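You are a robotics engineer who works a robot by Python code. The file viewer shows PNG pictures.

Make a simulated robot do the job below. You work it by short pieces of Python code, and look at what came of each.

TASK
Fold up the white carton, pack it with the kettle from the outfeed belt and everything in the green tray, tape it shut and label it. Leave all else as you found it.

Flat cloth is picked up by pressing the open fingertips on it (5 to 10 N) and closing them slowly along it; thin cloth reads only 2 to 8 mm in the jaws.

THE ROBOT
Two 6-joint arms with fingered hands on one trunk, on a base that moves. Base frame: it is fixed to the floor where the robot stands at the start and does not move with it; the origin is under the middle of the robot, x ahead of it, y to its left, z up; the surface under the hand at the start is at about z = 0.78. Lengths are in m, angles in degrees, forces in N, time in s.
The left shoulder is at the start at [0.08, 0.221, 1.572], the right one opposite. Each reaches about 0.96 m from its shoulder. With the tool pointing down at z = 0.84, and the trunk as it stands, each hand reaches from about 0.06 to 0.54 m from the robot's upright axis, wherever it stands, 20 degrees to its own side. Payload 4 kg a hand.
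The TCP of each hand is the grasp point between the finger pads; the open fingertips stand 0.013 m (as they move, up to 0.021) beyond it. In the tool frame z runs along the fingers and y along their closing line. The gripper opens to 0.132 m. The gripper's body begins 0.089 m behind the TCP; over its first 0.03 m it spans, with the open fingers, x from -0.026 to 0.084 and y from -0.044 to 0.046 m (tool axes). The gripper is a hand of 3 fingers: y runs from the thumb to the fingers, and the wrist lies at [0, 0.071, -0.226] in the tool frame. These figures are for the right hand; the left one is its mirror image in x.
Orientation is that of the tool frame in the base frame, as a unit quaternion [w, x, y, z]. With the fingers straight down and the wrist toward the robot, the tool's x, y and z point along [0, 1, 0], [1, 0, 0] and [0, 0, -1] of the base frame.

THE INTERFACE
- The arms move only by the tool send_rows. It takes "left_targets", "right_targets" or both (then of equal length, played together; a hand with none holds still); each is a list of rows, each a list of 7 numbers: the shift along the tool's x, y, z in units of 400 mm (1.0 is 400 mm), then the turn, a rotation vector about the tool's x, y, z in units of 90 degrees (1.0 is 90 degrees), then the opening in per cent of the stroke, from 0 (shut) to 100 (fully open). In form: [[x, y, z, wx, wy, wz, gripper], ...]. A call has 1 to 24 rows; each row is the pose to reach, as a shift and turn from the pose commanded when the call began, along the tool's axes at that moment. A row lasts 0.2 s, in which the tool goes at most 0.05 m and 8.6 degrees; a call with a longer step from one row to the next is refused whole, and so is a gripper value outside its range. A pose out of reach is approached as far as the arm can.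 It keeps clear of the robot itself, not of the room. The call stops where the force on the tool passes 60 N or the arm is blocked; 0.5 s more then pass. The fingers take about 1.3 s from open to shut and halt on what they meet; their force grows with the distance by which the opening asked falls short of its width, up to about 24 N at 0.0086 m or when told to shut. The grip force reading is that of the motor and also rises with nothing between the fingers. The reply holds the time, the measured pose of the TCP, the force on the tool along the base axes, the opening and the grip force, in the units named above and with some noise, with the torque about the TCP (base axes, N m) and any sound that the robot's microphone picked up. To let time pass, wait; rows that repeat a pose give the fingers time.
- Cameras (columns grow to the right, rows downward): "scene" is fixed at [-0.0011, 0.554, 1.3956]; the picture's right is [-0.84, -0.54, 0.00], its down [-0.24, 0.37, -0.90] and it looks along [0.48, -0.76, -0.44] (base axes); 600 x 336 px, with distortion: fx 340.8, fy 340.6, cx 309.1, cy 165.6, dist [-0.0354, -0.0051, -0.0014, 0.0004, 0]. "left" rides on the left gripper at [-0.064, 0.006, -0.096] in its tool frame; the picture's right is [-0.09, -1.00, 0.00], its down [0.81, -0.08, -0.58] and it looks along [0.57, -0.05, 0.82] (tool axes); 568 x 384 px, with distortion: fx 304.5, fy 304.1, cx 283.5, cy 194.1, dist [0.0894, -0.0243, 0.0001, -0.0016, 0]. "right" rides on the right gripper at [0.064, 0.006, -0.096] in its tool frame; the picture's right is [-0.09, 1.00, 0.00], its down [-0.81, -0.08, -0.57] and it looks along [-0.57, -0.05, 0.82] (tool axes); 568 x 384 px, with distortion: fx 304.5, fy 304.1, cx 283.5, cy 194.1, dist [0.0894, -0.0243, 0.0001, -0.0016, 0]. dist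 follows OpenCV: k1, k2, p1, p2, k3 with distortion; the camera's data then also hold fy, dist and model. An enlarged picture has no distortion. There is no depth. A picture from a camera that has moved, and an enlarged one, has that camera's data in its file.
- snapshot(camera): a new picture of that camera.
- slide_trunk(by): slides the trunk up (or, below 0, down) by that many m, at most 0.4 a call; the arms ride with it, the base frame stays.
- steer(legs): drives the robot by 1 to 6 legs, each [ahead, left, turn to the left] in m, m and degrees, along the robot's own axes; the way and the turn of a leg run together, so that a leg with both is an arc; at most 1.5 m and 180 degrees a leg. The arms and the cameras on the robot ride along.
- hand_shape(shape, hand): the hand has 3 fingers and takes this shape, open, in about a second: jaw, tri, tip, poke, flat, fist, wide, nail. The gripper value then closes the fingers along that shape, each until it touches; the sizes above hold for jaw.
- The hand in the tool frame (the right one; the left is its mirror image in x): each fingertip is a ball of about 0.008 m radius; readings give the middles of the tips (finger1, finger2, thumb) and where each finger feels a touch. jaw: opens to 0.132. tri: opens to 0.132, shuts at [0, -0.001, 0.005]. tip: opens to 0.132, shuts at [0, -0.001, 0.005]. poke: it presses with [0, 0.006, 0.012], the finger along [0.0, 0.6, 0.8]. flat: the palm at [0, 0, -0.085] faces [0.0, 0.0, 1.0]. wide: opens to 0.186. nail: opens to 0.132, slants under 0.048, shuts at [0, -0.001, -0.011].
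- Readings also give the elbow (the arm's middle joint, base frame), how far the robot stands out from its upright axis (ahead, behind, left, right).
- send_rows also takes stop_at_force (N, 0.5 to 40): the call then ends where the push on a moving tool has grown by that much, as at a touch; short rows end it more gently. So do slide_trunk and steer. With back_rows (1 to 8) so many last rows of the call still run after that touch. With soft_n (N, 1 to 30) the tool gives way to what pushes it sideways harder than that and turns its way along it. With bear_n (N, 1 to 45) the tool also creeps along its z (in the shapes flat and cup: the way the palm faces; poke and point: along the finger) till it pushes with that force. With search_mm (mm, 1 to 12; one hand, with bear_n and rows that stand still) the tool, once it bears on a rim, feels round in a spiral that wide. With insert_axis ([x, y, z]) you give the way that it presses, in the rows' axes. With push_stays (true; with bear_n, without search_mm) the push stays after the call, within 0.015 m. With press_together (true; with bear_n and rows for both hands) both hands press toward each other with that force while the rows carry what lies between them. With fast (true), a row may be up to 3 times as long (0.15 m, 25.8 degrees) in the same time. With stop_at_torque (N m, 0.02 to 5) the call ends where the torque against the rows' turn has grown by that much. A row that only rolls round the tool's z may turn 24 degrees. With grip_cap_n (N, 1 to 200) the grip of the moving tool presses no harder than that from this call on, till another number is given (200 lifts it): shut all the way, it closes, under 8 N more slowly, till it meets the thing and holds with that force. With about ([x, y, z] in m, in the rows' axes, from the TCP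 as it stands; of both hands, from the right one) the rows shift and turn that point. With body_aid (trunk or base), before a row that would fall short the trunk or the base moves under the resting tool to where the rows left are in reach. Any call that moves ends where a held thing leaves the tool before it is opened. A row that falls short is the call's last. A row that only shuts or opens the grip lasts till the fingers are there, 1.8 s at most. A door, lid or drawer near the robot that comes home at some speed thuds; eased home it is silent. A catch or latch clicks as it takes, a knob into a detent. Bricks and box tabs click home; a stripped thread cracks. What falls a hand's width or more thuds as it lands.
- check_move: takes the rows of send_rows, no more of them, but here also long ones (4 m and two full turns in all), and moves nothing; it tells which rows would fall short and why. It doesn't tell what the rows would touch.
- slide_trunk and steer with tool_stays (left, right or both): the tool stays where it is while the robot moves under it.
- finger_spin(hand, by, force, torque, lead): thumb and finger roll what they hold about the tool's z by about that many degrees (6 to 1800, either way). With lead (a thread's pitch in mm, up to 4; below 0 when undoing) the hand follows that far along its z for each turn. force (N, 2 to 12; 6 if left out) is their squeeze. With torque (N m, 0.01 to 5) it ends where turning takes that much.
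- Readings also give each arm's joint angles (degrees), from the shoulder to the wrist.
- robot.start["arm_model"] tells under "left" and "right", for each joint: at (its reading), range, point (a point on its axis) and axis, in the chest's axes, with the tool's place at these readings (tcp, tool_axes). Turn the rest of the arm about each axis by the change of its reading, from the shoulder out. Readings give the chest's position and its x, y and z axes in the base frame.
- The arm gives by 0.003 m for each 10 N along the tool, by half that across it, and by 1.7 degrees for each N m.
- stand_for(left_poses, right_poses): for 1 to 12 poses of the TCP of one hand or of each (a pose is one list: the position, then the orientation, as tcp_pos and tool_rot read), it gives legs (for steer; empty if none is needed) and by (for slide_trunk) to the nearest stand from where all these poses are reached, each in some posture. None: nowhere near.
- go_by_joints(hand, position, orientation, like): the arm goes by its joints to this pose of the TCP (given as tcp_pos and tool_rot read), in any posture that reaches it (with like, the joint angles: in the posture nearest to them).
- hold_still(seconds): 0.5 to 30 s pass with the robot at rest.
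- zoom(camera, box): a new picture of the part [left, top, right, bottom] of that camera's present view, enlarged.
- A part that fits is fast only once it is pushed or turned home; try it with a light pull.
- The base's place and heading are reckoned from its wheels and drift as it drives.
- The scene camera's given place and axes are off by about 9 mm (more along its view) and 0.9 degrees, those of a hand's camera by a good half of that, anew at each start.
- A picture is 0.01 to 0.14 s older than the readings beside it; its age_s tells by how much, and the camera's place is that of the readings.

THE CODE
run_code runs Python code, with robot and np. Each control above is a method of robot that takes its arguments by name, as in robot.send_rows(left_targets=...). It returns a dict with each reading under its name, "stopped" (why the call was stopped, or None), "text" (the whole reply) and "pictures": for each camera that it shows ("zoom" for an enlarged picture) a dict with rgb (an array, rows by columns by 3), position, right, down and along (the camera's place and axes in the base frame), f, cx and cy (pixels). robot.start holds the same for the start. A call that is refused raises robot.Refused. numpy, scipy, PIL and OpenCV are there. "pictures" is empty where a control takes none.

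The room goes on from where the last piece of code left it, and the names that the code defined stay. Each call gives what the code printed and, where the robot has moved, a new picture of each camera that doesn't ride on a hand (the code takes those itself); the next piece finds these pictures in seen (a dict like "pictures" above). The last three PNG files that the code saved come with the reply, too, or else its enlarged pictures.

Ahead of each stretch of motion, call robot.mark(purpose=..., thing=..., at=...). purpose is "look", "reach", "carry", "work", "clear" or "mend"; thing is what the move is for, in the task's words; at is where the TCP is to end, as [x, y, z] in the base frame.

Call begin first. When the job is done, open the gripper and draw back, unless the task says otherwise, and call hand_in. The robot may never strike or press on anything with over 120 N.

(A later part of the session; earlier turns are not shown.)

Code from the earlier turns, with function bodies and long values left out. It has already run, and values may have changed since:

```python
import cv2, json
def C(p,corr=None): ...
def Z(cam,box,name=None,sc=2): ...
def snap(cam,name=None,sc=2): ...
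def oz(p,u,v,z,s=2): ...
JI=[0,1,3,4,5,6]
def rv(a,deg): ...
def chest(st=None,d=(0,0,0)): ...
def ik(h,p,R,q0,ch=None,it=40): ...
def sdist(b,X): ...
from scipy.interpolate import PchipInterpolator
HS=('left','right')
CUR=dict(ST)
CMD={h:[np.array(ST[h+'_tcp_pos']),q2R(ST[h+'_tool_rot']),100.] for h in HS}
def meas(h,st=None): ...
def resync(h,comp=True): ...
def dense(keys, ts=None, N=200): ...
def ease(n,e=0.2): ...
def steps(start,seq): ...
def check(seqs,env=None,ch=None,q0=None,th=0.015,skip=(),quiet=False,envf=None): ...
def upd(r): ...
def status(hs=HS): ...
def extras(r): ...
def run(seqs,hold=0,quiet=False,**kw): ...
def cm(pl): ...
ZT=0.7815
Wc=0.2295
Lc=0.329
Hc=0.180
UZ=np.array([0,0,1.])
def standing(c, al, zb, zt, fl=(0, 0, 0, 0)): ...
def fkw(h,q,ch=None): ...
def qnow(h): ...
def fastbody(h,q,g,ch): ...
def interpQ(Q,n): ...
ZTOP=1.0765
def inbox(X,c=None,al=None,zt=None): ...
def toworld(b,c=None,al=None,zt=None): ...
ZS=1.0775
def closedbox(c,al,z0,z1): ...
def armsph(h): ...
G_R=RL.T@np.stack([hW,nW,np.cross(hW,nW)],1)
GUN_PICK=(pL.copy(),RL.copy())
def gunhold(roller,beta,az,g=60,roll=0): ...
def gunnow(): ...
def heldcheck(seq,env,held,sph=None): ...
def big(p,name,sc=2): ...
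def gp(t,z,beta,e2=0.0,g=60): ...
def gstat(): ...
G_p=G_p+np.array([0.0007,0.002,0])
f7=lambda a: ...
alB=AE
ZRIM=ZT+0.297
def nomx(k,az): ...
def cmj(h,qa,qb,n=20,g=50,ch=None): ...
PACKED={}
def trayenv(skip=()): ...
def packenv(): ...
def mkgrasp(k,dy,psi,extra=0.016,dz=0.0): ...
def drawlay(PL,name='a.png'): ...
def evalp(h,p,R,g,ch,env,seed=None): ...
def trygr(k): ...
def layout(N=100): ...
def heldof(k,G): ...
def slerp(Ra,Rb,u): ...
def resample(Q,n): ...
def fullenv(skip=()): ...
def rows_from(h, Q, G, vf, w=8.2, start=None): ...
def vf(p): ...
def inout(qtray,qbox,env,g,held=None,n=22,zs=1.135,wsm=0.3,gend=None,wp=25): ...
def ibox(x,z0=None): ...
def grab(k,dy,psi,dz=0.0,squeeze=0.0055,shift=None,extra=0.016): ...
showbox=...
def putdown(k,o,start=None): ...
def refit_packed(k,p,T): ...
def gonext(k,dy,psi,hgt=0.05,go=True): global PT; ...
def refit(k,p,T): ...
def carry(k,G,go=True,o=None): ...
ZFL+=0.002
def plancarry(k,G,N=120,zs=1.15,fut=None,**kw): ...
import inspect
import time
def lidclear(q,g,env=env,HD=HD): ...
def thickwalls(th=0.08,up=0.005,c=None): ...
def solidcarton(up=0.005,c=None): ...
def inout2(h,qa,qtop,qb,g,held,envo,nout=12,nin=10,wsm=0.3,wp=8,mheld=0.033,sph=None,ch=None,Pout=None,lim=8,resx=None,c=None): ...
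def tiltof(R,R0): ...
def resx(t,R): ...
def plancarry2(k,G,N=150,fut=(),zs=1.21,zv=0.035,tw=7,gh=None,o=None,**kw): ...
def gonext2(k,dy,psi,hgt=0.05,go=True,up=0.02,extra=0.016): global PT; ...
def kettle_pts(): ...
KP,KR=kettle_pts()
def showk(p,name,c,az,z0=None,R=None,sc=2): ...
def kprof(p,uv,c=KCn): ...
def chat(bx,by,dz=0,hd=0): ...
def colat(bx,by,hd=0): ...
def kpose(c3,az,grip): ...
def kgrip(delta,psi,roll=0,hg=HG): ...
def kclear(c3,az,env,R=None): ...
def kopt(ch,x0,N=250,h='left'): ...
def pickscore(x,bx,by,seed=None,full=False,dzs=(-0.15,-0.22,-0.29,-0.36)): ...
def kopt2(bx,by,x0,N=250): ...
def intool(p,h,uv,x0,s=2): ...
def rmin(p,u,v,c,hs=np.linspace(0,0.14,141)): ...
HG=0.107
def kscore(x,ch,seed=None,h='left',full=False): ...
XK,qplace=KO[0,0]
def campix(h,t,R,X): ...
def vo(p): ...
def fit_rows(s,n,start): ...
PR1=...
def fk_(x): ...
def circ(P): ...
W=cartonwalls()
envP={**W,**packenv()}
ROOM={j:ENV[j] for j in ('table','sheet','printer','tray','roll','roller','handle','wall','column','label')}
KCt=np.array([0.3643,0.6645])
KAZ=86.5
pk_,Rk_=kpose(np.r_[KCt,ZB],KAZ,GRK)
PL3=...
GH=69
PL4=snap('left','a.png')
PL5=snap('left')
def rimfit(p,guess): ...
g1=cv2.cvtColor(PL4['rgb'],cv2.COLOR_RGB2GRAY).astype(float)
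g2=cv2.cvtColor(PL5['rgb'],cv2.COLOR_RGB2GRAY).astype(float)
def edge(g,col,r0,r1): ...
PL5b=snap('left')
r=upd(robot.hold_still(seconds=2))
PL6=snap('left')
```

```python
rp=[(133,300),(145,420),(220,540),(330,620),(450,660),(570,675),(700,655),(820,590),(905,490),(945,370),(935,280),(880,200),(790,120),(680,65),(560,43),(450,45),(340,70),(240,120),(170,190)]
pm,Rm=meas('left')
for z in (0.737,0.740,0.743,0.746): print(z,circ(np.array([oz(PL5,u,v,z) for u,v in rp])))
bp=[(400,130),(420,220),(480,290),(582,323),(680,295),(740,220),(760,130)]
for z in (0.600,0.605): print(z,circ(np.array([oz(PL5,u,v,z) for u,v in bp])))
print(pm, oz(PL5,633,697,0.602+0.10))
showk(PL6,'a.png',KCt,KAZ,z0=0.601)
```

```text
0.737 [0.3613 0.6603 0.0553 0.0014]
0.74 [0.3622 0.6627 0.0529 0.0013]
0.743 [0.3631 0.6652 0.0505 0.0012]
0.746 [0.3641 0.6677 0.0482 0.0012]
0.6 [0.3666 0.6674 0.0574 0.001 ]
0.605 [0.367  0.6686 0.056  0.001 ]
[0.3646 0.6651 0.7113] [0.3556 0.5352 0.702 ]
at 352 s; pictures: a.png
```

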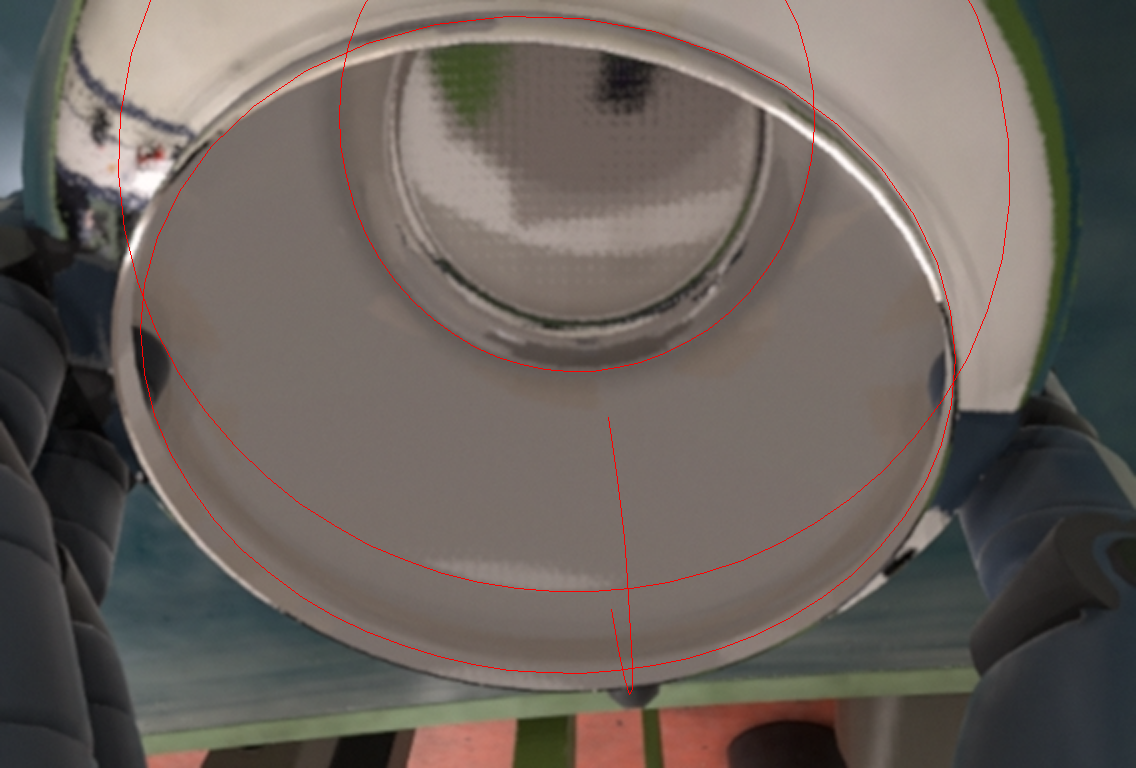

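```python
Kb=np.array([0.3645,0.666,0.6025]); Rkk=rv(UZ,KAZ)
GRK2=(Rkk.T@(pm-Kb),Rkk.T@Rm); print(GRK2[0])
r=upd(robot.slide_trunk(by=0.2)); print(r['stopped'],CUR['chest position'],CUR['left_grip_force'],CUR['left_force'])
for h in HS: resync(h,False)
PL7=snap('left','a.png'); PR3=snap('right'); showbox(PR3,'b.png'); status()
g=cv2.cvtColor(PL7['rgb'],cv2.COLOR_RGB2GRAY).astype(float); print([round(float(edge(g,c,325,362)),2) for c in (230,260)],[round(float(edge(g,c,12,30)),2) for c in (230,260,300)])
```

```text
[-0.0009 -0.0002  0.1088]
None [0.0057, -0.0033, 1.5719] 23.9 [0.4, -0.2, -3.6]
l tcp [0.3657 0.6658 0.9105] err [0. 0. 0.] 0.0 deg F [0.4, -0.2, -3.6] T [0.01, 0.03, 0.0] w 0.1417 gf 23.9 q [65, 24, 55, 38, -76, 88]
r tcp [ 0.516  -0.2442  1.1357] err [0. 0. 0.] 0.0 deg F [-0.2, 0.6, -0.4] T [0.02, 0.02, 0.01] w 0.0281 gf 0.1 q [22, 4, 114, 31, -84, -160]
[340.26, 343.03] [20.93, 20.0, 24.14]
at 355 s; pictures: scene, a.png, b.png
```

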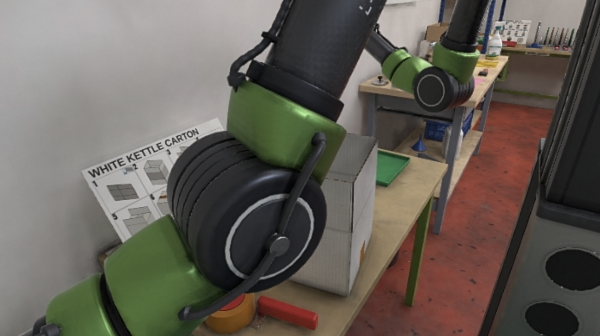

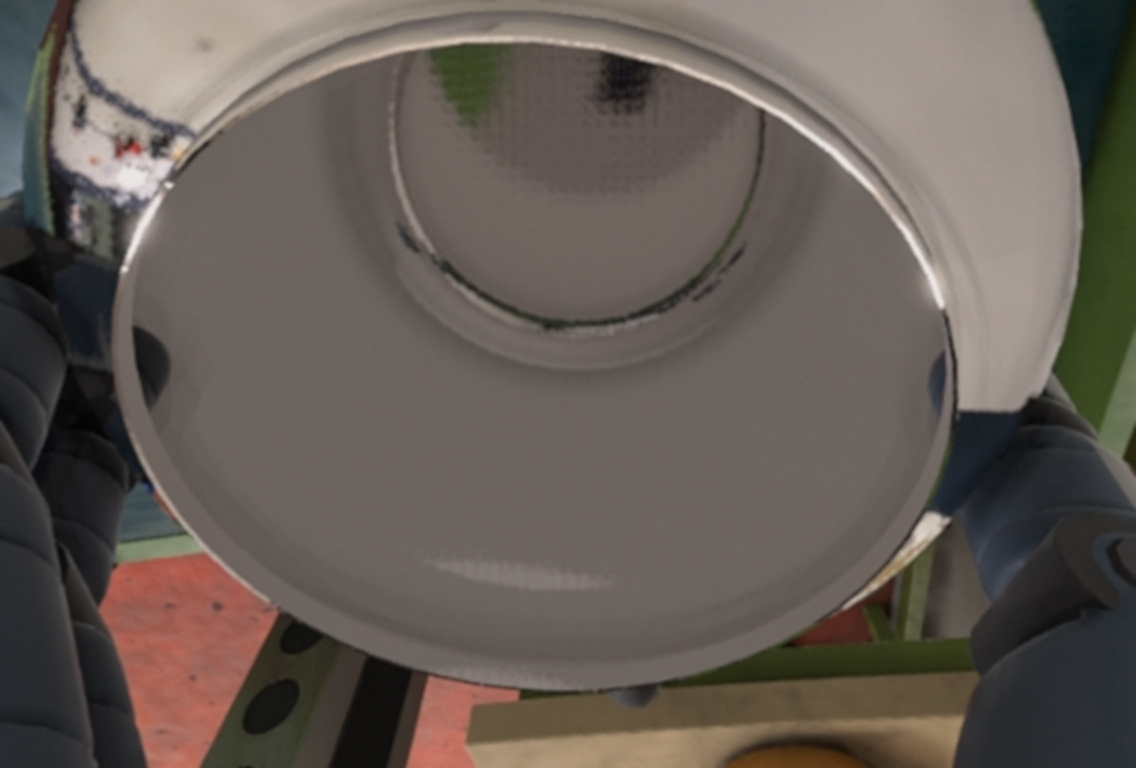

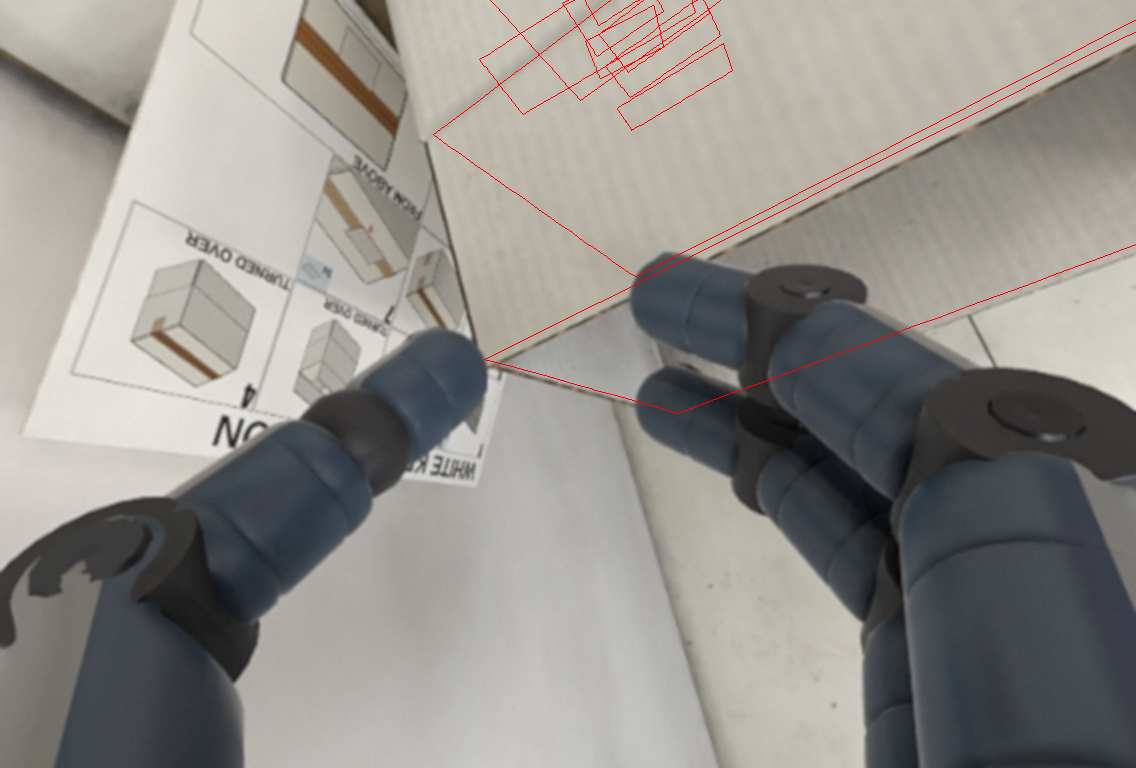

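```python
ZR3=Z('right',[180,30,420,230]); big(ZR3,'a.png'); PR3b=snap('right')
print(C(PR1)['position'],C(PR3)['position'],C(PR3b)['position'],C(PR1)['along'],C(PR3)['along'])
print('PR1',inbox(oz(PR1,419,134,0.965),zt=0)[0],'PR3',inbox(oz(PR3,424,141,0.965),zt=0)[0])
print(CUR['text'][-420:])
```

```text
[ 0.4809 -0.3387  1.177 ] [ 0.4846 -0.3412  1.1737] [ 0.4846 -0.3412  1.1737] [ 0.2898  0.9102 -0.296 ] [ 0.2874  0.9114 -0.2945]
PR1 [ 0.1658 -0.1146  0.965 ] PR3 [ 0.1676 -0.1148  0.965 ]
002, -0.0224, 0.0034]]
right_joint angles: [21.5, 3.7, 0.0, 113.8, 30.8, -84.5, -160.2]
right_elbow: [0.1421, -0.2488, 1.1995]
trunk travel left (down, up): [-0.826, 0.014]
robot x, y, heading: [-0.0029, -0.0039, -0.2]
stands out: [0.577, 0.29, 0.758, 0.419]
chest position: [0.0057, -0.0033, 1.5719]
chest axes: [[1.0, -0.0022, -0.002], [0.0022, 1.0, -0.0014], [0.002, 0.0014, 1.0]]
stops so far: 1, the hardest at 62 N
at 355 s; pictures: a.png
```

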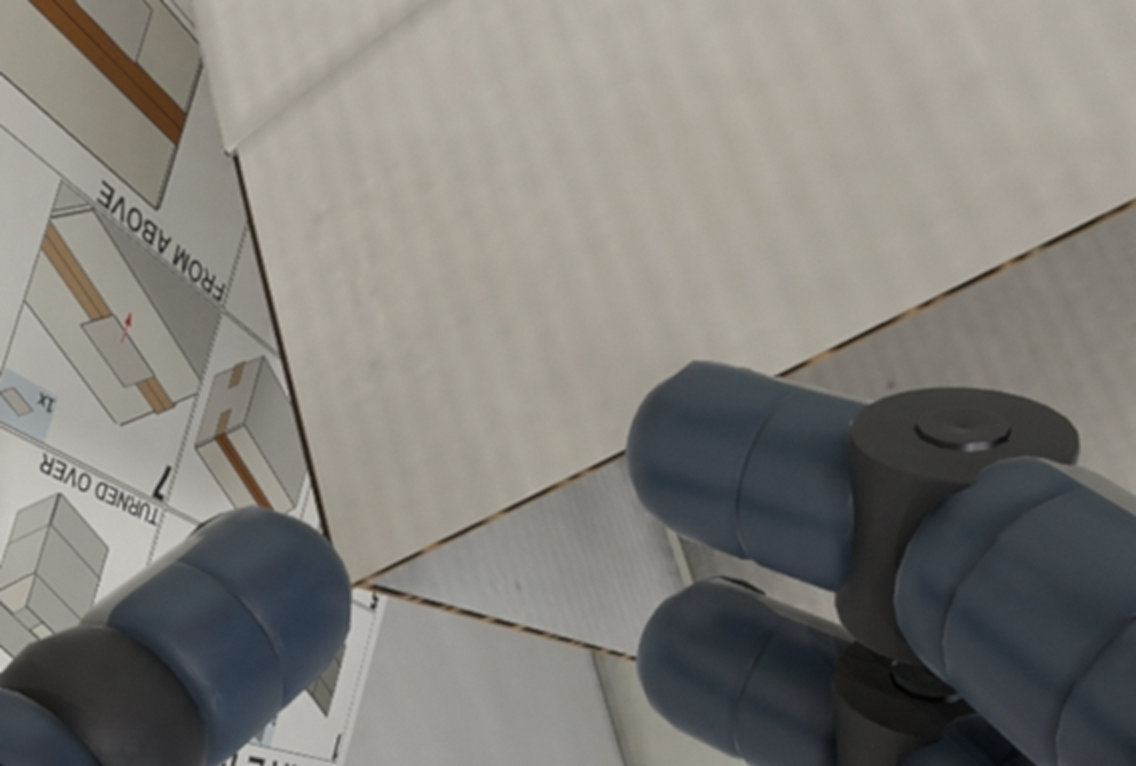

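```python
ch=chest(CUR); GKm=109
tK,yK,thK=-0.041,-0.007,38
pK,RK=kpose(toworld([tK,yK,ZFL],zt=0),alB+thK,GRK2); qK,e=ik('left',pK,RK,qplace,ch); print(qK[JI].round(),e,{j:round(v,3) for j,v in kclear(toworld([tK,yK,ZFL],zt=0),alB+thK,envP).items() if v<0.03})
HK=((KP-GRK2[0])@GRK2[1],KR); uptK=GRK2[1].T@UZ
envo={**ROOM,**packenv()}
qa=qnow('left'); qb=ik('left',pK+UZ*0.03,RK,qK,ch)[0]
pt_,Rt_=kpose(toworld([-0.01,0.0,ZRIM+0.035],zt=0),alB+20,GRK2); qtop,e=ik('left',pt_,Rt_,qK,ch); print(qtop[JI].round(),e)
pa=fkw('left',qa)[0]
Pout=PchipInterpolator([0,0.25,0.5,0.75,1],np.array([pa,[0.42,0.55,1.02],[0.45,0.38,1.16],[0.44,0.18,1.22],pt_]))
t0=time.time(); Q,cst=inout2('left',qa,qtop,qb,GKm,HK,envo,nout=10,nin=11,sph=armsph('right'),resx=lambda t,R:(R@uptK)[:2]*25,wsm=0.2,wp=12,lim=9,Pout=Pout,mheld=0.03); print(cst,time.time()-t0)
envK={**ROOM,**W,**packenv()}
def kinfo(q):
    t,R,A,r,n=fastbody('left',q,GKm,chest(CUR)); X=t+HK[0]@R.T; d1={j:(sdist(b,A)-r).min() for j,b in envK.items()}; d2={j:(sdist(b,X)-HK[1]).min() for j,b in envK.items()}
    a=min(d1,key=d1.get); b=min(d2,key=d2.get); Rk=R@GRK2[1].T
    return inbox(t,zt=0)[0].round(3),q[JI].round(),'tilt',round(np.degrees(np.arccos(Rk[2,2]))),'az',round(np.degrees(np.arctan2(Rk[1,0],Rk[0,0]))-alB),a,round(float(d1[a]),3),b,round(float(d2[b]),3)
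for q in Q: print(*kinfo(q))
```

```text
[-42.  -6.  91.  12. -49. 159.] 0.0001352657874025149 {'wN': 0.013, 'wR': 0.019, 'CARE CLOTH': 0.029, 'DESCALER': 0.027, 'POLISH': 0.024, 'KETTLE LID': 0.012}
[ -34.   11.  129.   24. -109.  153.] 1.229822539764351e-06
97.27831841536734 12.05405068397522
[0.084 0.702 0.911] [ 64.  24.  54.  38. -76.  87.] tilt 0 az 76 column 0.173 table 0.252
code230:15: RuntimeWarning: invalid value encountered in arccos
  return inbox(t,zt=0)[0].round(3),q[JI].round(),'tilt',round(np.degrees(np.arccos(Rk[2,2]))),'az',round(np.degrees(np.arctan2(Rk[1,0],Rk[0,0]))-alB),a,round(float(d1[a]),3),b,round(float(d2[b]),3)
Traceback (most recent call last):
  File "code230", line 16, in <module>
    for q in Q: print(*kinfo(q))
                       ~~~~~^^^
  File "code230", line 15, in kinfo
    return inbox(t,zt=0)[0].round(3),q[JI].round(),'tilt',round(np.degrees(np.arccos(Rk[2,2]))),'az',round(np.degrees(np.arctan2(Rk[1,0],Rk[0,0]))-alB),a,round(float(d1[a]),3),b,round(float(d2[b]),3)
                                                          ~~~~~^^^^^^^^^^^^^^^^^^^^^^^^^^^^^^^^
ValueError: cannot convert float NaN to integer
at 355 s; pictures: none, as the robot has not moved
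```

```python
def kinfo(q):
    t,R,A,r,n=fastbody('left',q,GKm,chest(CUR)); X=t+HK[0]@R.T; d1={j:(sdist(b,A)-r).min() for j,b in envK.items()}; d2={j:(sdist(b,X)-HK[1]).min() for j,b in envK.items()}
    a=min(d1,key=d1.get); b=min(d2,key=d2.get); Rk=R@GRK2[1].T
    return inbox(t,zt=0)[0].round(3),q[JI].round(),'tilt',round(np.degrees(np.arccos(min(1,Rk[2,2])))),'az',round(np.degrees(np.arctan2(Rk[1,0],Rk[0,0]))-alB),a,round(float(d1[a]),3),b,round(float(d2[b]),3)
for q in Q: print(*kinfo(q))
```

```text
[0.084 0.702 0.911] [ 64.  24.  54.  38. -76.  87.] tilt 0 az 76 column 0.173 table 0.252
[0.131 0.66  0.947] [ 57.  23.  62.  37. -81.  93.] tilt 0 az 71 column 0.173 table 0.234
[0.172 0.608 0.986] [ 50.  22.  70.  36. -85.  99.] tilt 0 az 66 column 0.173 roll 0.208
[0.205 0.547 1.028] [ 43.  21.  78.  36. -90. 105.] tilt 0 az 60 column 0.173 roll 0.186
[0.229 0.475 1.072] [ 34.  21.  86.  35. -94. 112.] tilt 0 az 55 column 0.172 roll 0.179
[0.241 0.396 1.114] [ 26.  21.  93.  35. -98. 119.] tilt 0 az 50 column 0.172 sheet 0.152
[0.238 0.314 1.152] [  17.   21.  100.   34. -102.  126.] tilt 0 az 46 column 0.171 wL 0.101
[0.221 0.234 1.187] [   7.   22.  106.   33. -104.  134.] tilt 0 az 42 wF 0.137 wL 0.045
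[0.196 0.158 1.222] [  -2.   22.  111.   31. -106.  142.] tilt 1 az 39 wL 0.145 wL 0.035
[0.155 0.095 1.222] [ -11.   21.  114.   29. -106.  145.] tilt 1 az 34 wL 0.128 wL 0.035
[0.112 0.044 1.223] [ -19.   19.  117.   28. -106.  147.] tilt 1 az 29 wL 0.116 wL 0.035
[0.062 0.011 1.199] [ -26.   15.  119.   28. -105.  147.] tilt 1 az 22 wN 0.108 wF 0.032
[0.052 0.003 1.174] [ -28.   12.  118.   25. -100.  147.] tilt 0 az 24 wR 0.091 wL 0.035
[ 0.042 -0.001  1.149] [-30.   9. 117.  22. -95. 148.] tilt 0 az 26 wR 0.066 wR 0.037
[ 0.034 -0.003  1.125] [-31.   6. 116.  20. -90. 150.] tilt 0 az 29 wR 0.045 wR 0.036
[ 0.029 -0.001  1.102] [-32.   4. 115.  17. -85. 153.] tilt 0 az 33 wR 0.032 wR 0.035
[ 0.022 -0.001  1.078] [-33.   2. 113.  15. -81. 156.] tilt 1 az 36 wL 0.027 wR 0.03
[ 0.012 -0.001  1.056] [-35.  -0. 111.  14. -78. 156.] tilt 1 az 36 wL 0.027 wR 0.03
[ 0.005 -0.001  1.04 ] [-36.  -1. 110.  13. -75. 156.] tilt 1 az 36 wL 0.027 wR 0.029
[-0.032  0.004  1.   ] [-37.  -4. 106.  14. -73. 164.] tilt 8 az 42 wL 0.025 KETTLE LID 0.02
[-0.039 -0.007  0.979] [-40.  -6. 105.  12. -65. 162.] tilt 2 az 39 wR 0.024 KETTLE LID 0.015
[-0.037 -0.009  0.955] [-41.  -7. 101.  11. -59. 161.] tilt 0 az 38 wR 0.021 KETTLE LID 0.007
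[-0.042 -0.008  0.929] [-42.  -7.  97.  11. -54. 160.] tilt 0 az 38 wR 0.023 KETTLE LID 0.012
at 355 s; pictures: none, as the robot has not moved
```

```python
Q2=list(Q[:11]); q=Q[10]
for z,t_,y_,az in [(1.203,0.062,0.012,25),(1.17,0.032,0.002,26),(1.135,0.008,-0.002,29),(1.10,-0.014,-0.004,32),(1.065,-0.030,-0.006,35),(1.03,-0.039,-0.007,37.5),(0.995,tK,yK,thK),(0.96,tK,yK,thK),(0.925,tK,yK,thK)]:
    p_,R_=kpose(toworld([t_,y_,z-GRK2[0][2]],zt=0),alB+az,GRK2); q=ik('left',p_,R_,q,ch)[0]; Q2.append(q)
for q in Q2[9:]: print(*kinfo(q))
def vk(p):
    b=inbox(p)[0]
    if abs(b[0])<0.2 and abs(b[1])<0.14: return float(np.interp(p[2],[0.92,0.98,1.10,1.2],[0.014,0.022,0.028,0.034]))
    return float(np.interp(p[2],[0.91,0.97,1.05,1.2],[0.014,0.036,0.044,0.040]))
sq=rows_from('left',Q2,GH,vk); sq[-1]=(pK+UZ*(0.925-pK[2]),RK,GH); sq+=[(pK+UZ*0.014,RK,GH),(pK+UZ*0.008,RK,GH)]
check({'left':[(p,R,GKm) for p,R,g in sq]},env=envK,th=0.03); heldcheck(sq,{j:b for j,b in envK.items() if j in W or j in PACKED},HK); print(len(sq),steps(tuple(CMD['left']),sq),cm({'left':sq}))
print([ (i,inbox(s[0],zt=0)[0].round(3).tolist()) for i,s in enumerate(sq)][18:])
```

```text
[0.155 0.095 1.222] [ -11.   21.  114.   29. -106.  145.] tilt 1 az 34 wL 0.128 wL 0.035
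[0.112 0.044 1.223] [ -19.   19.  117.   28. -106.  147.] tilt 1 az 29 wL 0.116 wL 0.035
[0.061 0.011 1.203] [ -27.   15.  120.   25. -104.  148.] tilt 0 az 25 wN 0.108 wF 0.032
[0.031 0.001 1.17 ] [-31.   9. 121.  22. -98. 150.] tilt 0 az 26 wR 0.086 wL 0.036
[ 0.007 -0.003  1.135] [-34.   4. 121.  18. -92. 153.] tilt 0 az 29 wR 0.053 wR 0.036
[-0.015 -0.005  1.1  ] [-37.  -1. 119.  15. -85. 156.] tilt 0 az 32 wR 0.027 wN 0.033
[-0.031 -0.007  1.065] [-40.  -4. 117.  12. -78. 160.] tilt 0 az 35 wR 0.022 wN 0.02
[-0.04  -0.008  1.03 ] [-41.  -6. 113.  10. -71. 163.] tilt 0 az 38 wR 0.022 wN 0.015
[-0.042 -0.008  0.995] [-42.  -7. 108.  10. -65. 163.] tilt 0 az 38 wR 0.023 KETTLE LID 0.012
[-0.042 -0.008  0.96 ] [-42.  -7. 102.  10. -59. 161.] tilt 0 az 38 wR 0.023 KETTLE LID 0.012
[-0.042 -0.008  0.925] [-42.  -7.  96.  11. -54. 160.] tilt 0 az 38 wR 0.023 KETTLE LID 0.012
left 39 rows; margin (np.float64(8.9), 'J6', 21) ikerr 0.0001 dq 5 end [-42, -7, 93, 11, -51, 159] {'wR': (0.022, 'tip', 29), 'wL': (0.02, 'fore', 38), 'wN': (0.029, 'fore', 38)}
held {'wF': (0.027, 17), 'wN': (0.013, 32), 'wL': (0.027, 17), 'wR': (0.019, 33), 'CARE CLOTH': (0.029, 37), 'FILTER': (0.033, 37), 'DESCALER': (0.027, 38), 'POLISH': (0.029, 38), 'KETTLE LID': (0.012, 33), 'LID SEAL': (0.033, 37), 'WHISTLE': (0.034, 34)}
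39 (np.float64(0.043531339553445306), np.float64(2.910058144012785)) True
[(18, [0.191, 0.147, 1.224]), (19, [0.173, 0.118, 1.224]), (20, [0.152, 0.091, 1.222]), (21, [0.131, 0.064, 1.224]), (22, [0.107, 0.04, 1.222]), (23, [0.081, 0.021, 1.214]), (24, [0.054, 0.009, 1.197]), (25, [0.033, 0.002, 1.173]), (26, [0.016, -0.001, 1.147]), (27, [-0.001, -0.003, 1.122]), (28, [-0.016, -0.005, 1.098]), (29, [-0.027, -0.006, 1.074]), (30, [-0.036, -0.007, 1.049]), (31, [-0.04, -0.008, 1.025]), (32, [-0.042, -0.008, 1.001]), (33, [-0.041, -0.008, 0.979]), (34, [-0.042, -0.008, 0.958]), (35, [-0.042, -0.008, 0.941]), (36, [-0.042, -0.008, 0.925]), (37, [-0.042, -0.008, 0.913]), (38, [-0.042, -0.008, 0.907])]
at 355 s; pictures: scene
```

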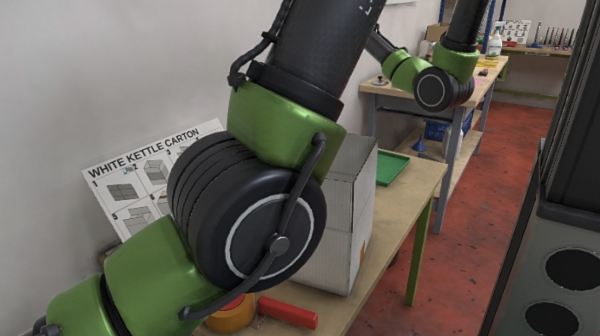

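```python
r=run({'left':sq[:23]})
def knowpose():
    pm,Rm=meas('left'); Rk=Rm@GRK2[1].T; return pm-Rk@GRK2[0],Rk
c3,Rk=knowpose(); PS=Z('scene',[150,40,400,210]); showk(PS,'a.png',c3,0,z0=c3[2],R=Rk); PR4=snap('right'); showk(PR4,'b.png',c3,0,z0=c3[2],R=Rk); PL8=snap('left'); showk(PL8,'c.png',c3,0,z0=c3[2],R=Rk)
```

```text
>> left_touch: [[-0.0117, 0.0716, -0.003], [0.0117, 0.0698, -0.0027], [0.0008, -0.0637, -0.0196]]
  >> stops so far: 1, the hardest at 62 N
t 361.0
l tcp [0.5003 0.0179 1.2233] err [-3.5 -0.5  0.8] 0.3 deg F [-0.4, 0.4, -3.7] T [0.0, -0.04, 0.0] w 0.1422 gf 24.0 q [-20, 18, 119, 28, -107, 147]
at 361 s; pictures: scene, a.png, b.png, c.png
```

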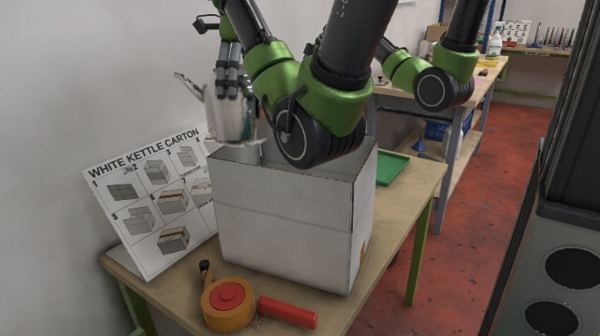

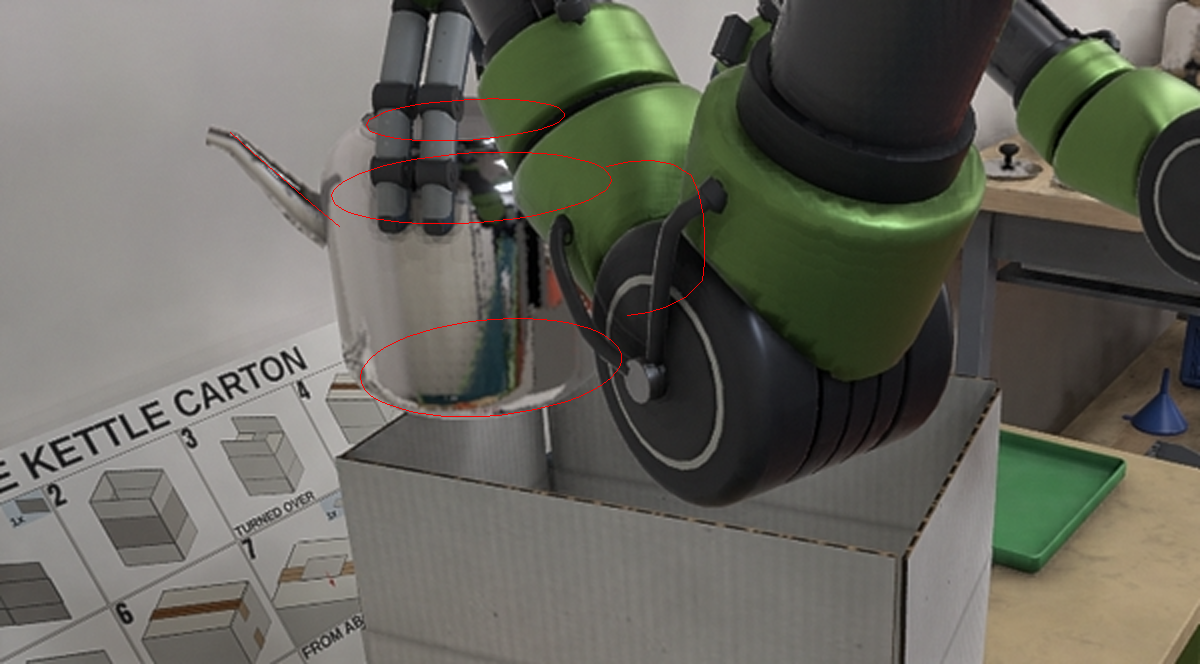

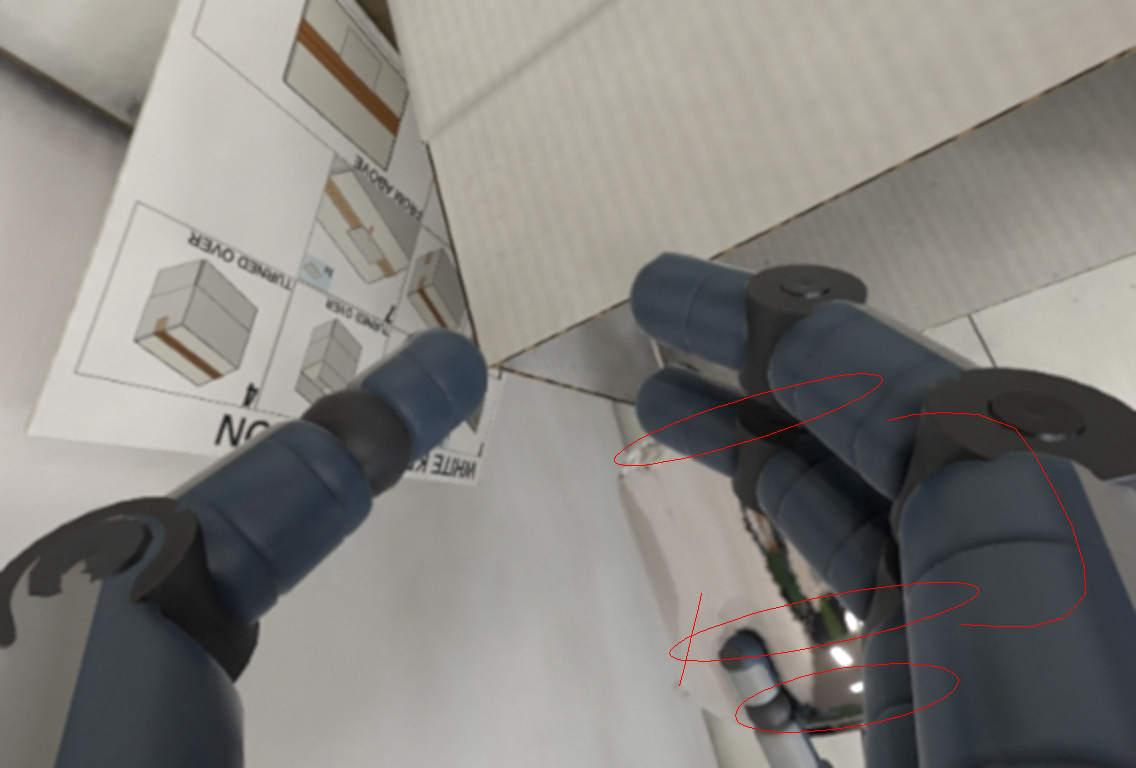

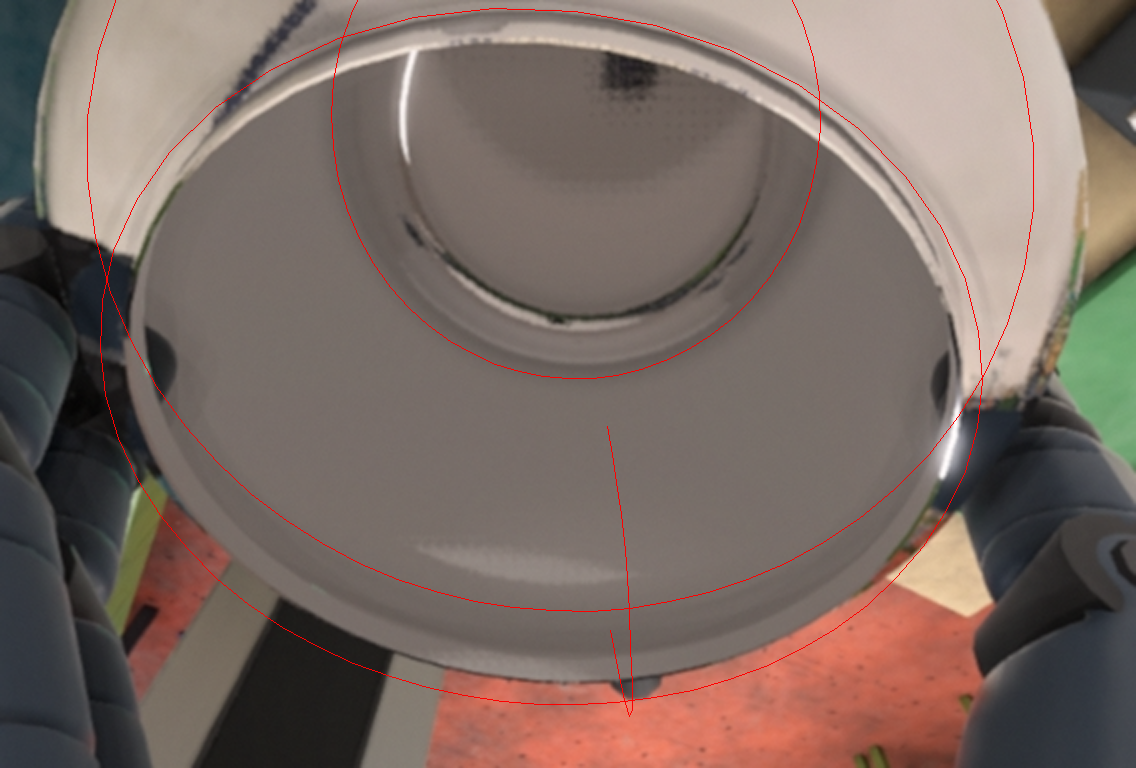

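```python
r=run({'left':sq[23:]})
if not r['stopped']:
    r=run({'left':[(pK+UZ*0.004,RK,GH),(pK+UZ*0.001,RK,GH),(pK-UZ*0.002,RK,GH),(pK-UZ*0.005,RK,GH)]},stop_at_force=3.5)
    print(pK, CUR['left_tcp_pos'])
PL9=snap('left'); showbox(PL9,'a.png')
```

```text
>> left_touch: [[-0.0123, 0.0708, -0.0044], [0.0106, 0.07, -0.0038], [-0.0004, -0.0641, -0.019]]
  >> stops so far: 1, the hardest at 62 N
t 364.6
l tcp [ 0.3618 -0.0551  0.9077] err [-3.6 -0.3  0.4] 0.2 deg F [0.6, -0.5, -3.3] T [0.03, -0.01, 0.0] w 0.14 gf 24.1 q [-42, -8, 94, 11, -51, 160]
  >> left_touch: [[-0.012, 0.0708, -0.0042], [0.0121, 0.0697, -0.0035], [0.0002, -0.0641, -0.0188]]
  >> stops so far: 1, the hardest at 62 N
  >> stopped in row 2 (left hand): the force on the tool changed by as much as was asked; the commanded pose now lies on the row's line, as far along as the tool got
STOPPED: stopped in row 2 (left hand): the force on the tool changed by as much as was asked; the commanded pose now lies on the row's line, as far along as the tool got
t 365.6
l tcp [ 0.3618 -0.0555  0.9075] err [-0.   0.1 -0.8] 0.0 deg F [-0.2, 0.8, -2.5] T [0.01, 0.03, 0.0] w 0.1331 gf 23.6 q [-42, -7, 94, 11, -51, 160]
[ 0.3654 -0.0548  0.8993] [0.3618, -0.0555, 0.9075]
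at 366 s; pictures: scene, a.png
```

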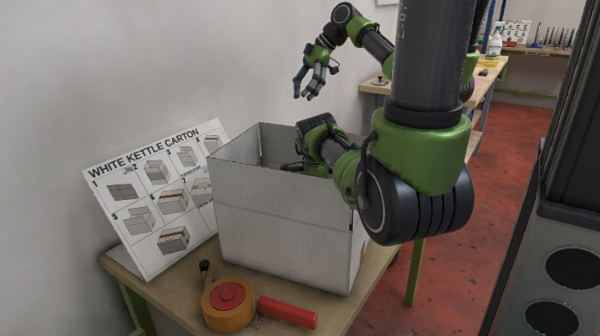

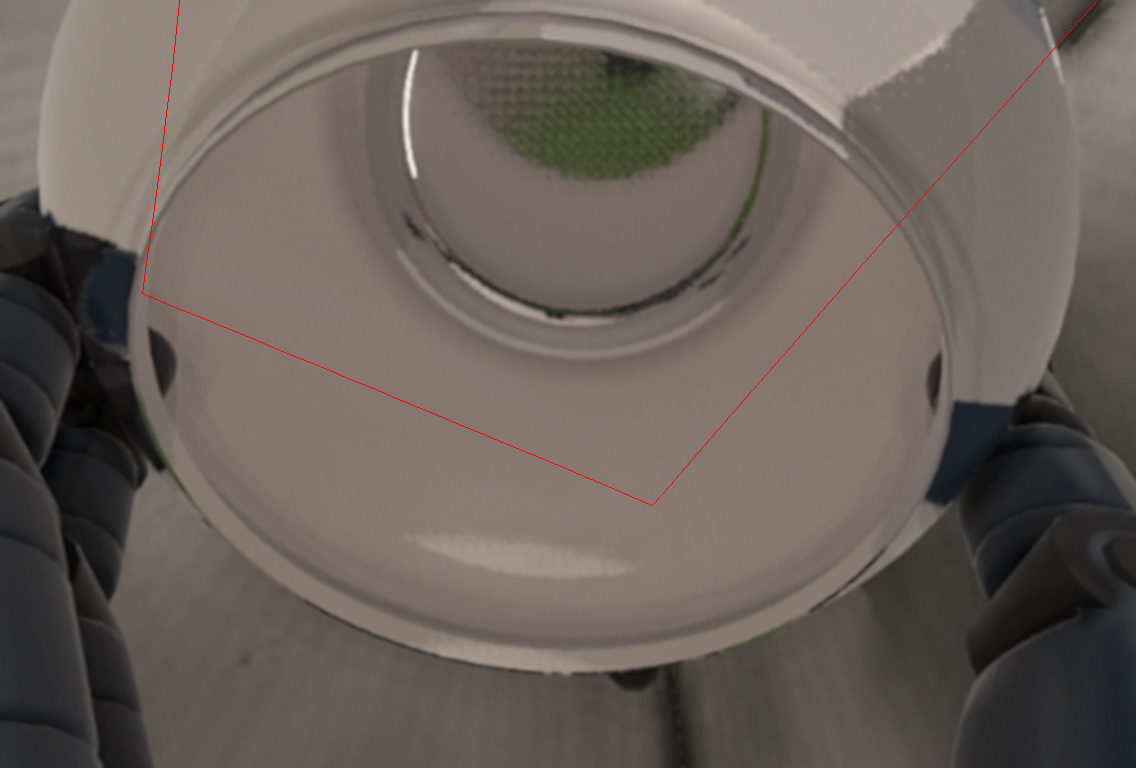

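```python
p0,R0=meas('left'); CMD['left'][0],CMD['left'][1]=np.array(CMD['left'][0]),CMD['left'][1]
pc=np.array(CMD['left'][0])-UZ*0.001; Rc=CMD['left'][1]
robot.mark(purpose='clear',thing='kettle: let go',at=[float(x) for x in pc+UZ*0.06])
r=run({'left':[(pc,Rc,76),(pc,Rc,82),(pc,Rc,86),(pc+UZ*0.008,Rc,86),(pc+UZ*0.025,Rc,86),(pc+UZ*0.048,Rc,84),(pc+UZ*0.07,Rc,80)]})
PL10=snap('left'); showbox(PL10,'a.png'); print(CUR['left_fingertips'])
```

```text
>> stops so far: 1, the hardest at 62 N
t 368.4
l tcp [ 0.362  -0.057   0.9774] err [ 0.2 -1.4  0.1] 0.0 deg F [0.3, -0.4, -0.4] T [-0.05, 0.01, 0.0] w 0.1516 gf 0.0 q [-42, -8, 106, 10, -62, 162]
[[-0.0117, 0.0832, -0.0003], [0.0121, 0.0832, -0.0006], [-0.0001, -0.0831, -0.0007]]
at 368 s; pictures: scene, a.png
```

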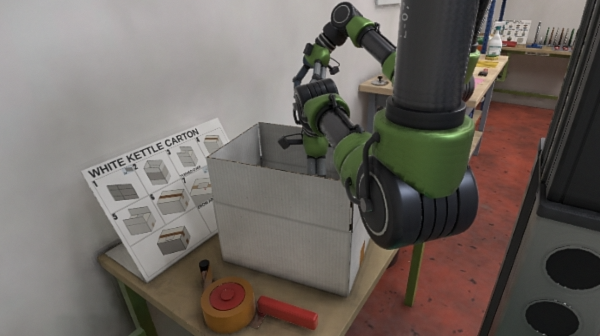

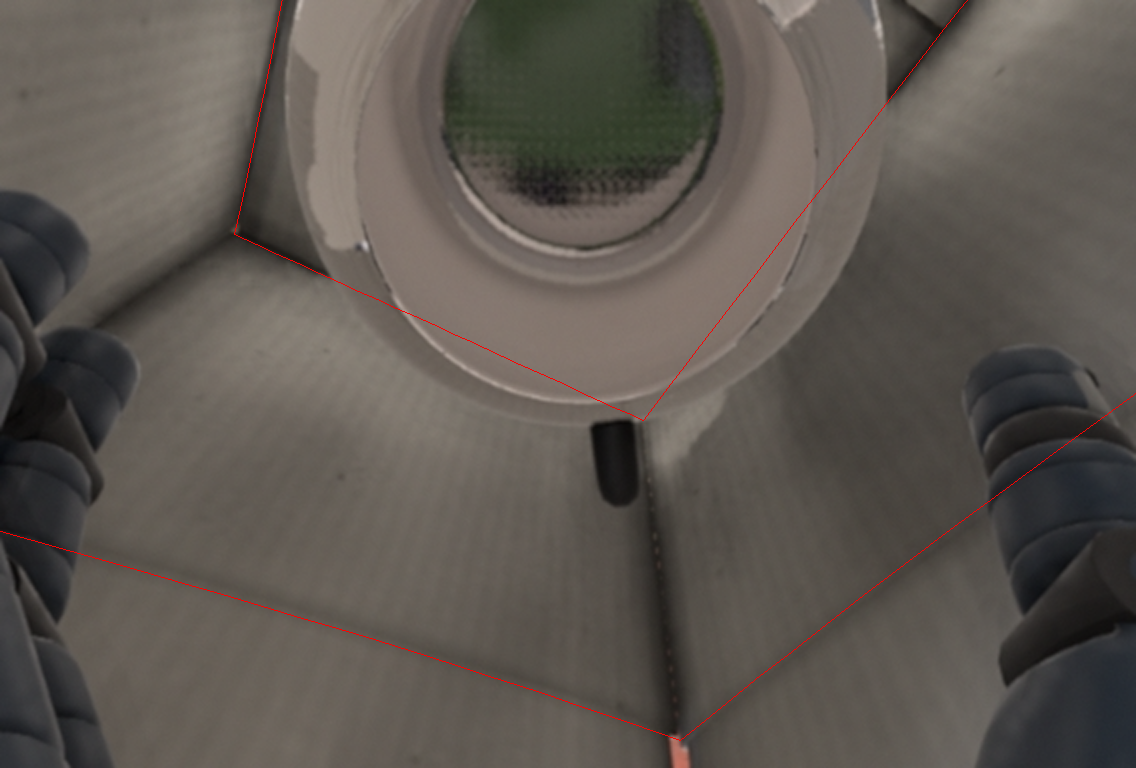

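```python
rp=[(357,150),(365,245),(400,310),(470,372),(570,402),(680,388),(760,320),(808,235),(816,150),(795,60),(385,45)]
for z in (0.925,0.93,0.935,0.94): c_=circ(np.array([oz(PL10,u,v,z) for u,v in rp])); print(z,c_,inbox(np.r_[c_[:2],0],zt=0)[0][:2])
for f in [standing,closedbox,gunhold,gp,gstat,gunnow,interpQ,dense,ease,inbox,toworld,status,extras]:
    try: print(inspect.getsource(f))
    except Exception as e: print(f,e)
print(Lc,Wc,Hc,ZT,ZTOP,ZS,G_p,G_R,GUN_PICK)
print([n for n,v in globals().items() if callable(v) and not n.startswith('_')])
```

```text
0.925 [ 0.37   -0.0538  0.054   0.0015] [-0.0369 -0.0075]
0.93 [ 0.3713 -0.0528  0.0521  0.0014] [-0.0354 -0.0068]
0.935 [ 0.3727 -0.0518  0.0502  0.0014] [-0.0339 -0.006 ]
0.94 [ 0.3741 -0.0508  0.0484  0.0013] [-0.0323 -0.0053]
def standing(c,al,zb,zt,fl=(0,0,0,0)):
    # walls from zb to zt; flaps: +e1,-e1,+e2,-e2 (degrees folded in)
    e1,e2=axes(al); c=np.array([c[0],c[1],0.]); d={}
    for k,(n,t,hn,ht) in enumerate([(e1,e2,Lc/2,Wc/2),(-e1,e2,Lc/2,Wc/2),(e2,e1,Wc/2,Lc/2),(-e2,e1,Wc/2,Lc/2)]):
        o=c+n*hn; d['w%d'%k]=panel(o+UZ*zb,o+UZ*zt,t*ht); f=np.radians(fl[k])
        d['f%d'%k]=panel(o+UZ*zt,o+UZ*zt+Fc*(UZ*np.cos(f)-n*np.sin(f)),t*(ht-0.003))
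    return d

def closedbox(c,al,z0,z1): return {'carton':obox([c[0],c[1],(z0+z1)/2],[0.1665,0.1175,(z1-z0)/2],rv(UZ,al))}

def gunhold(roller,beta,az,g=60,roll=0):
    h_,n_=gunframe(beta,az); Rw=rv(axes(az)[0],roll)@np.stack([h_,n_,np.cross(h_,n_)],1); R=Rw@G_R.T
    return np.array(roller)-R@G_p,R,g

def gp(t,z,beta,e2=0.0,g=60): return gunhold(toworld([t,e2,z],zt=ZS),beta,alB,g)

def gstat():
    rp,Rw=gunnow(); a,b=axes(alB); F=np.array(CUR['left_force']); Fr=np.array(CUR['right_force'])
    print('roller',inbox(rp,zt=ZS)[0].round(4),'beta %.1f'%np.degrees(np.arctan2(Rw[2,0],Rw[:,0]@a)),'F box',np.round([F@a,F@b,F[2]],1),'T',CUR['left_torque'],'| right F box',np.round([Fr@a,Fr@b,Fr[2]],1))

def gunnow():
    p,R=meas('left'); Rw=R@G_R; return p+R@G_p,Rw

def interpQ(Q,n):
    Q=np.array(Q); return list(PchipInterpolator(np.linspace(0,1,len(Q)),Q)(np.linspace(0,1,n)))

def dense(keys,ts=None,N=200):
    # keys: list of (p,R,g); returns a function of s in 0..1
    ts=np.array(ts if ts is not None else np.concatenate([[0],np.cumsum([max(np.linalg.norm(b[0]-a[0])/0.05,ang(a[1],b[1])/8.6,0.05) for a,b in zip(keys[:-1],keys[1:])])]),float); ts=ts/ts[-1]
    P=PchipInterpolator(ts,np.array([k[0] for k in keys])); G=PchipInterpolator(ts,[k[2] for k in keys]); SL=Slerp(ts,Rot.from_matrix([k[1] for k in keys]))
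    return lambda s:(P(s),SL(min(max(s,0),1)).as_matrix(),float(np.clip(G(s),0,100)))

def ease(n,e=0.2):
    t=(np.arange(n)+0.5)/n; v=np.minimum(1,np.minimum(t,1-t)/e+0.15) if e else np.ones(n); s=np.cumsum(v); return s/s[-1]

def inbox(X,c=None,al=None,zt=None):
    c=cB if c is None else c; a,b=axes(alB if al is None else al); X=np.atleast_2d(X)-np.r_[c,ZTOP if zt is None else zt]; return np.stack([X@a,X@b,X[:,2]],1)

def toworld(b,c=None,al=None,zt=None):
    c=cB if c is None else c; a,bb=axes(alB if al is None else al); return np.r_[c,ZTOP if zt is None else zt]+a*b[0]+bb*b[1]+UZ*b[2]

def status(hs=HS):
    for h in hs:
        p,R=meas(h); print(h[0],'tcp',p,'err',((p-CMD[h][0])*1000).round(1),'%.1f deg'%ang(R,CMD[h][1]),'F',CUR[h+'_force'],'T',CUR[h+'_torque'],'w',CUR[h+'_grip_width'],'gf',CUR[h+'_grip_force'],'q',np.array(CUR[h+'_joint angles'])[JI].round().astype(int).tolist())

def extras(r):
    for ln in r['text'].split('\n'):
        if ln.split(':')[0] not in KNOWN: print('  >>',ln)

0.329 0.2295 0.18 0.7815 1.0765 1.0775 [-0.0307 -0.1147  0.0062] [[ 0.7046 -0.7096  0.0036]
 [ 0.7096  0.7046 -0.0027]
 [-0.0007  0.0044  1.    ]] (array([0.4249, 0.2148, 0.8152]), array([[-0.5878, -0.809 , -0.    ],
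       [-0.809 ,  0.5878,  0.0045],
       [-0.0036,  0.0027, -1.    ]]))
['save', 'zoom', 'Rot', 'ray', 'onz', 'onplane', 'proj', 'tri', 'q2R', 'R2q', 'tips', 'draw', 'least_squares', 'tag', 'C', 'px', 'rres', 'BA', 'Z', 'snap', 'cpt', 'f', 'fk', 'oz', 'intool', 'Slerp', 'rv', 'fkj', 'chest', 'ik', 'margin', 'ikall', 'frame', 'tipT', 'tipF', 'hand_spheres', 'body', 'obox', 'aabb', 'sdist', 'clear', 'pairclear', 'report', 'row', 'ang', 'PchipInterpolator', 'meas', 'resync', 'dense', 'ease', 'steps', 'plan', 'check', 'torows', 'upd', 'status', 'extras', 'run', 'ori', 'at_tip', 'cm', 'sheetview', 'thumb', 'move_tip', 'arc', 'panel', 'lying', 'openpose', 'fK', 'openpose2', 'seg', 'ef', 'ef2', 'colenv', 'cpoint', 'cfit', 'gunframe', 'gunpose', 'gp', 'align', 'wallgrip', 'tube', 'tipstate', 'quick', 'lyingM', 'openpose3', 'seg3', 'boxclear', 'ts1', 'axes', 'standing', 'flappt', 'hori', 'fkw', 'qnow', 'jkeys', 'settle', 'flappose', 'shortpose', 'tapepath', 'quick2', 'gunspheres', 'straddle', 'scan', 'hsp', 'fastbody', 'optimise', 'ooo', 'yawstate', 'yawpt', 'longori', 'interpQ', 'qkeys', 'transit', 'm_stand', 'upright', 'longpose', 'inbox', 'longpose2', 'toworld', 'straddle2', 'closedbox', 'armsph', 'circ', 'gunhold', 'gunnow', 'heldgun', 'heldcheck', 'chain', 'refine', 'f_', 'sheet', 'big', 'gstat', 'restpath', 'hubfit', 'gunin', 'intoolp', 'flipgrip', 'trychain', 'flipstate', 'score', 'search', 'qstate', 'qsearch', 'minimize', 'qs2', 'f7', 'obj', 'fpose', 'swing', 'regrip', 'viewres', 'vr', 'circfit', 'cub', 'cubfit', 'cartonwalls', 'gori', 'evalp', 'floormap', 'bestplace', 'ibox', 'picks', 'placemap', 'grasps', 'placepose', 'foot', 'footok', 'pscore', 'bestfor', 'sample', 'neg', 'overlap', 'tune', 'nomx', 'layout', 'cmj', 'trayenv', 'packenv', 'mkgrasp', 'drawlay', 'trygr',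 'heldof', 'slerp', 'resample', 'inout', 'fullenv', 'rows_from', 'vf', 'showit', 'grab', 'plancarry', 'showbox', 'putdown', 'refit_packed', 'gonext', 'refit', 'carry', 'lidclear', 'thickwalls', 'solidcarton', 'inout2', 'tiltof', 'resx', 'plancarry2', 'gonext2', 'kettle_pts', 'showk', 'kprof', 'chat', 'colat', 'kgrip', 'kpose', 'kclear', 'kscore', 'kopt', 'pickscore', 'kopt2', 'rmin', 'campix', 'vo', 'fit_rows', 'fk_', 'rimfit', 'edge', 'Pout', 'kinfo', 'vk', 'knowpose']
at 368 s; pictures: none, as the robot has not moved
```

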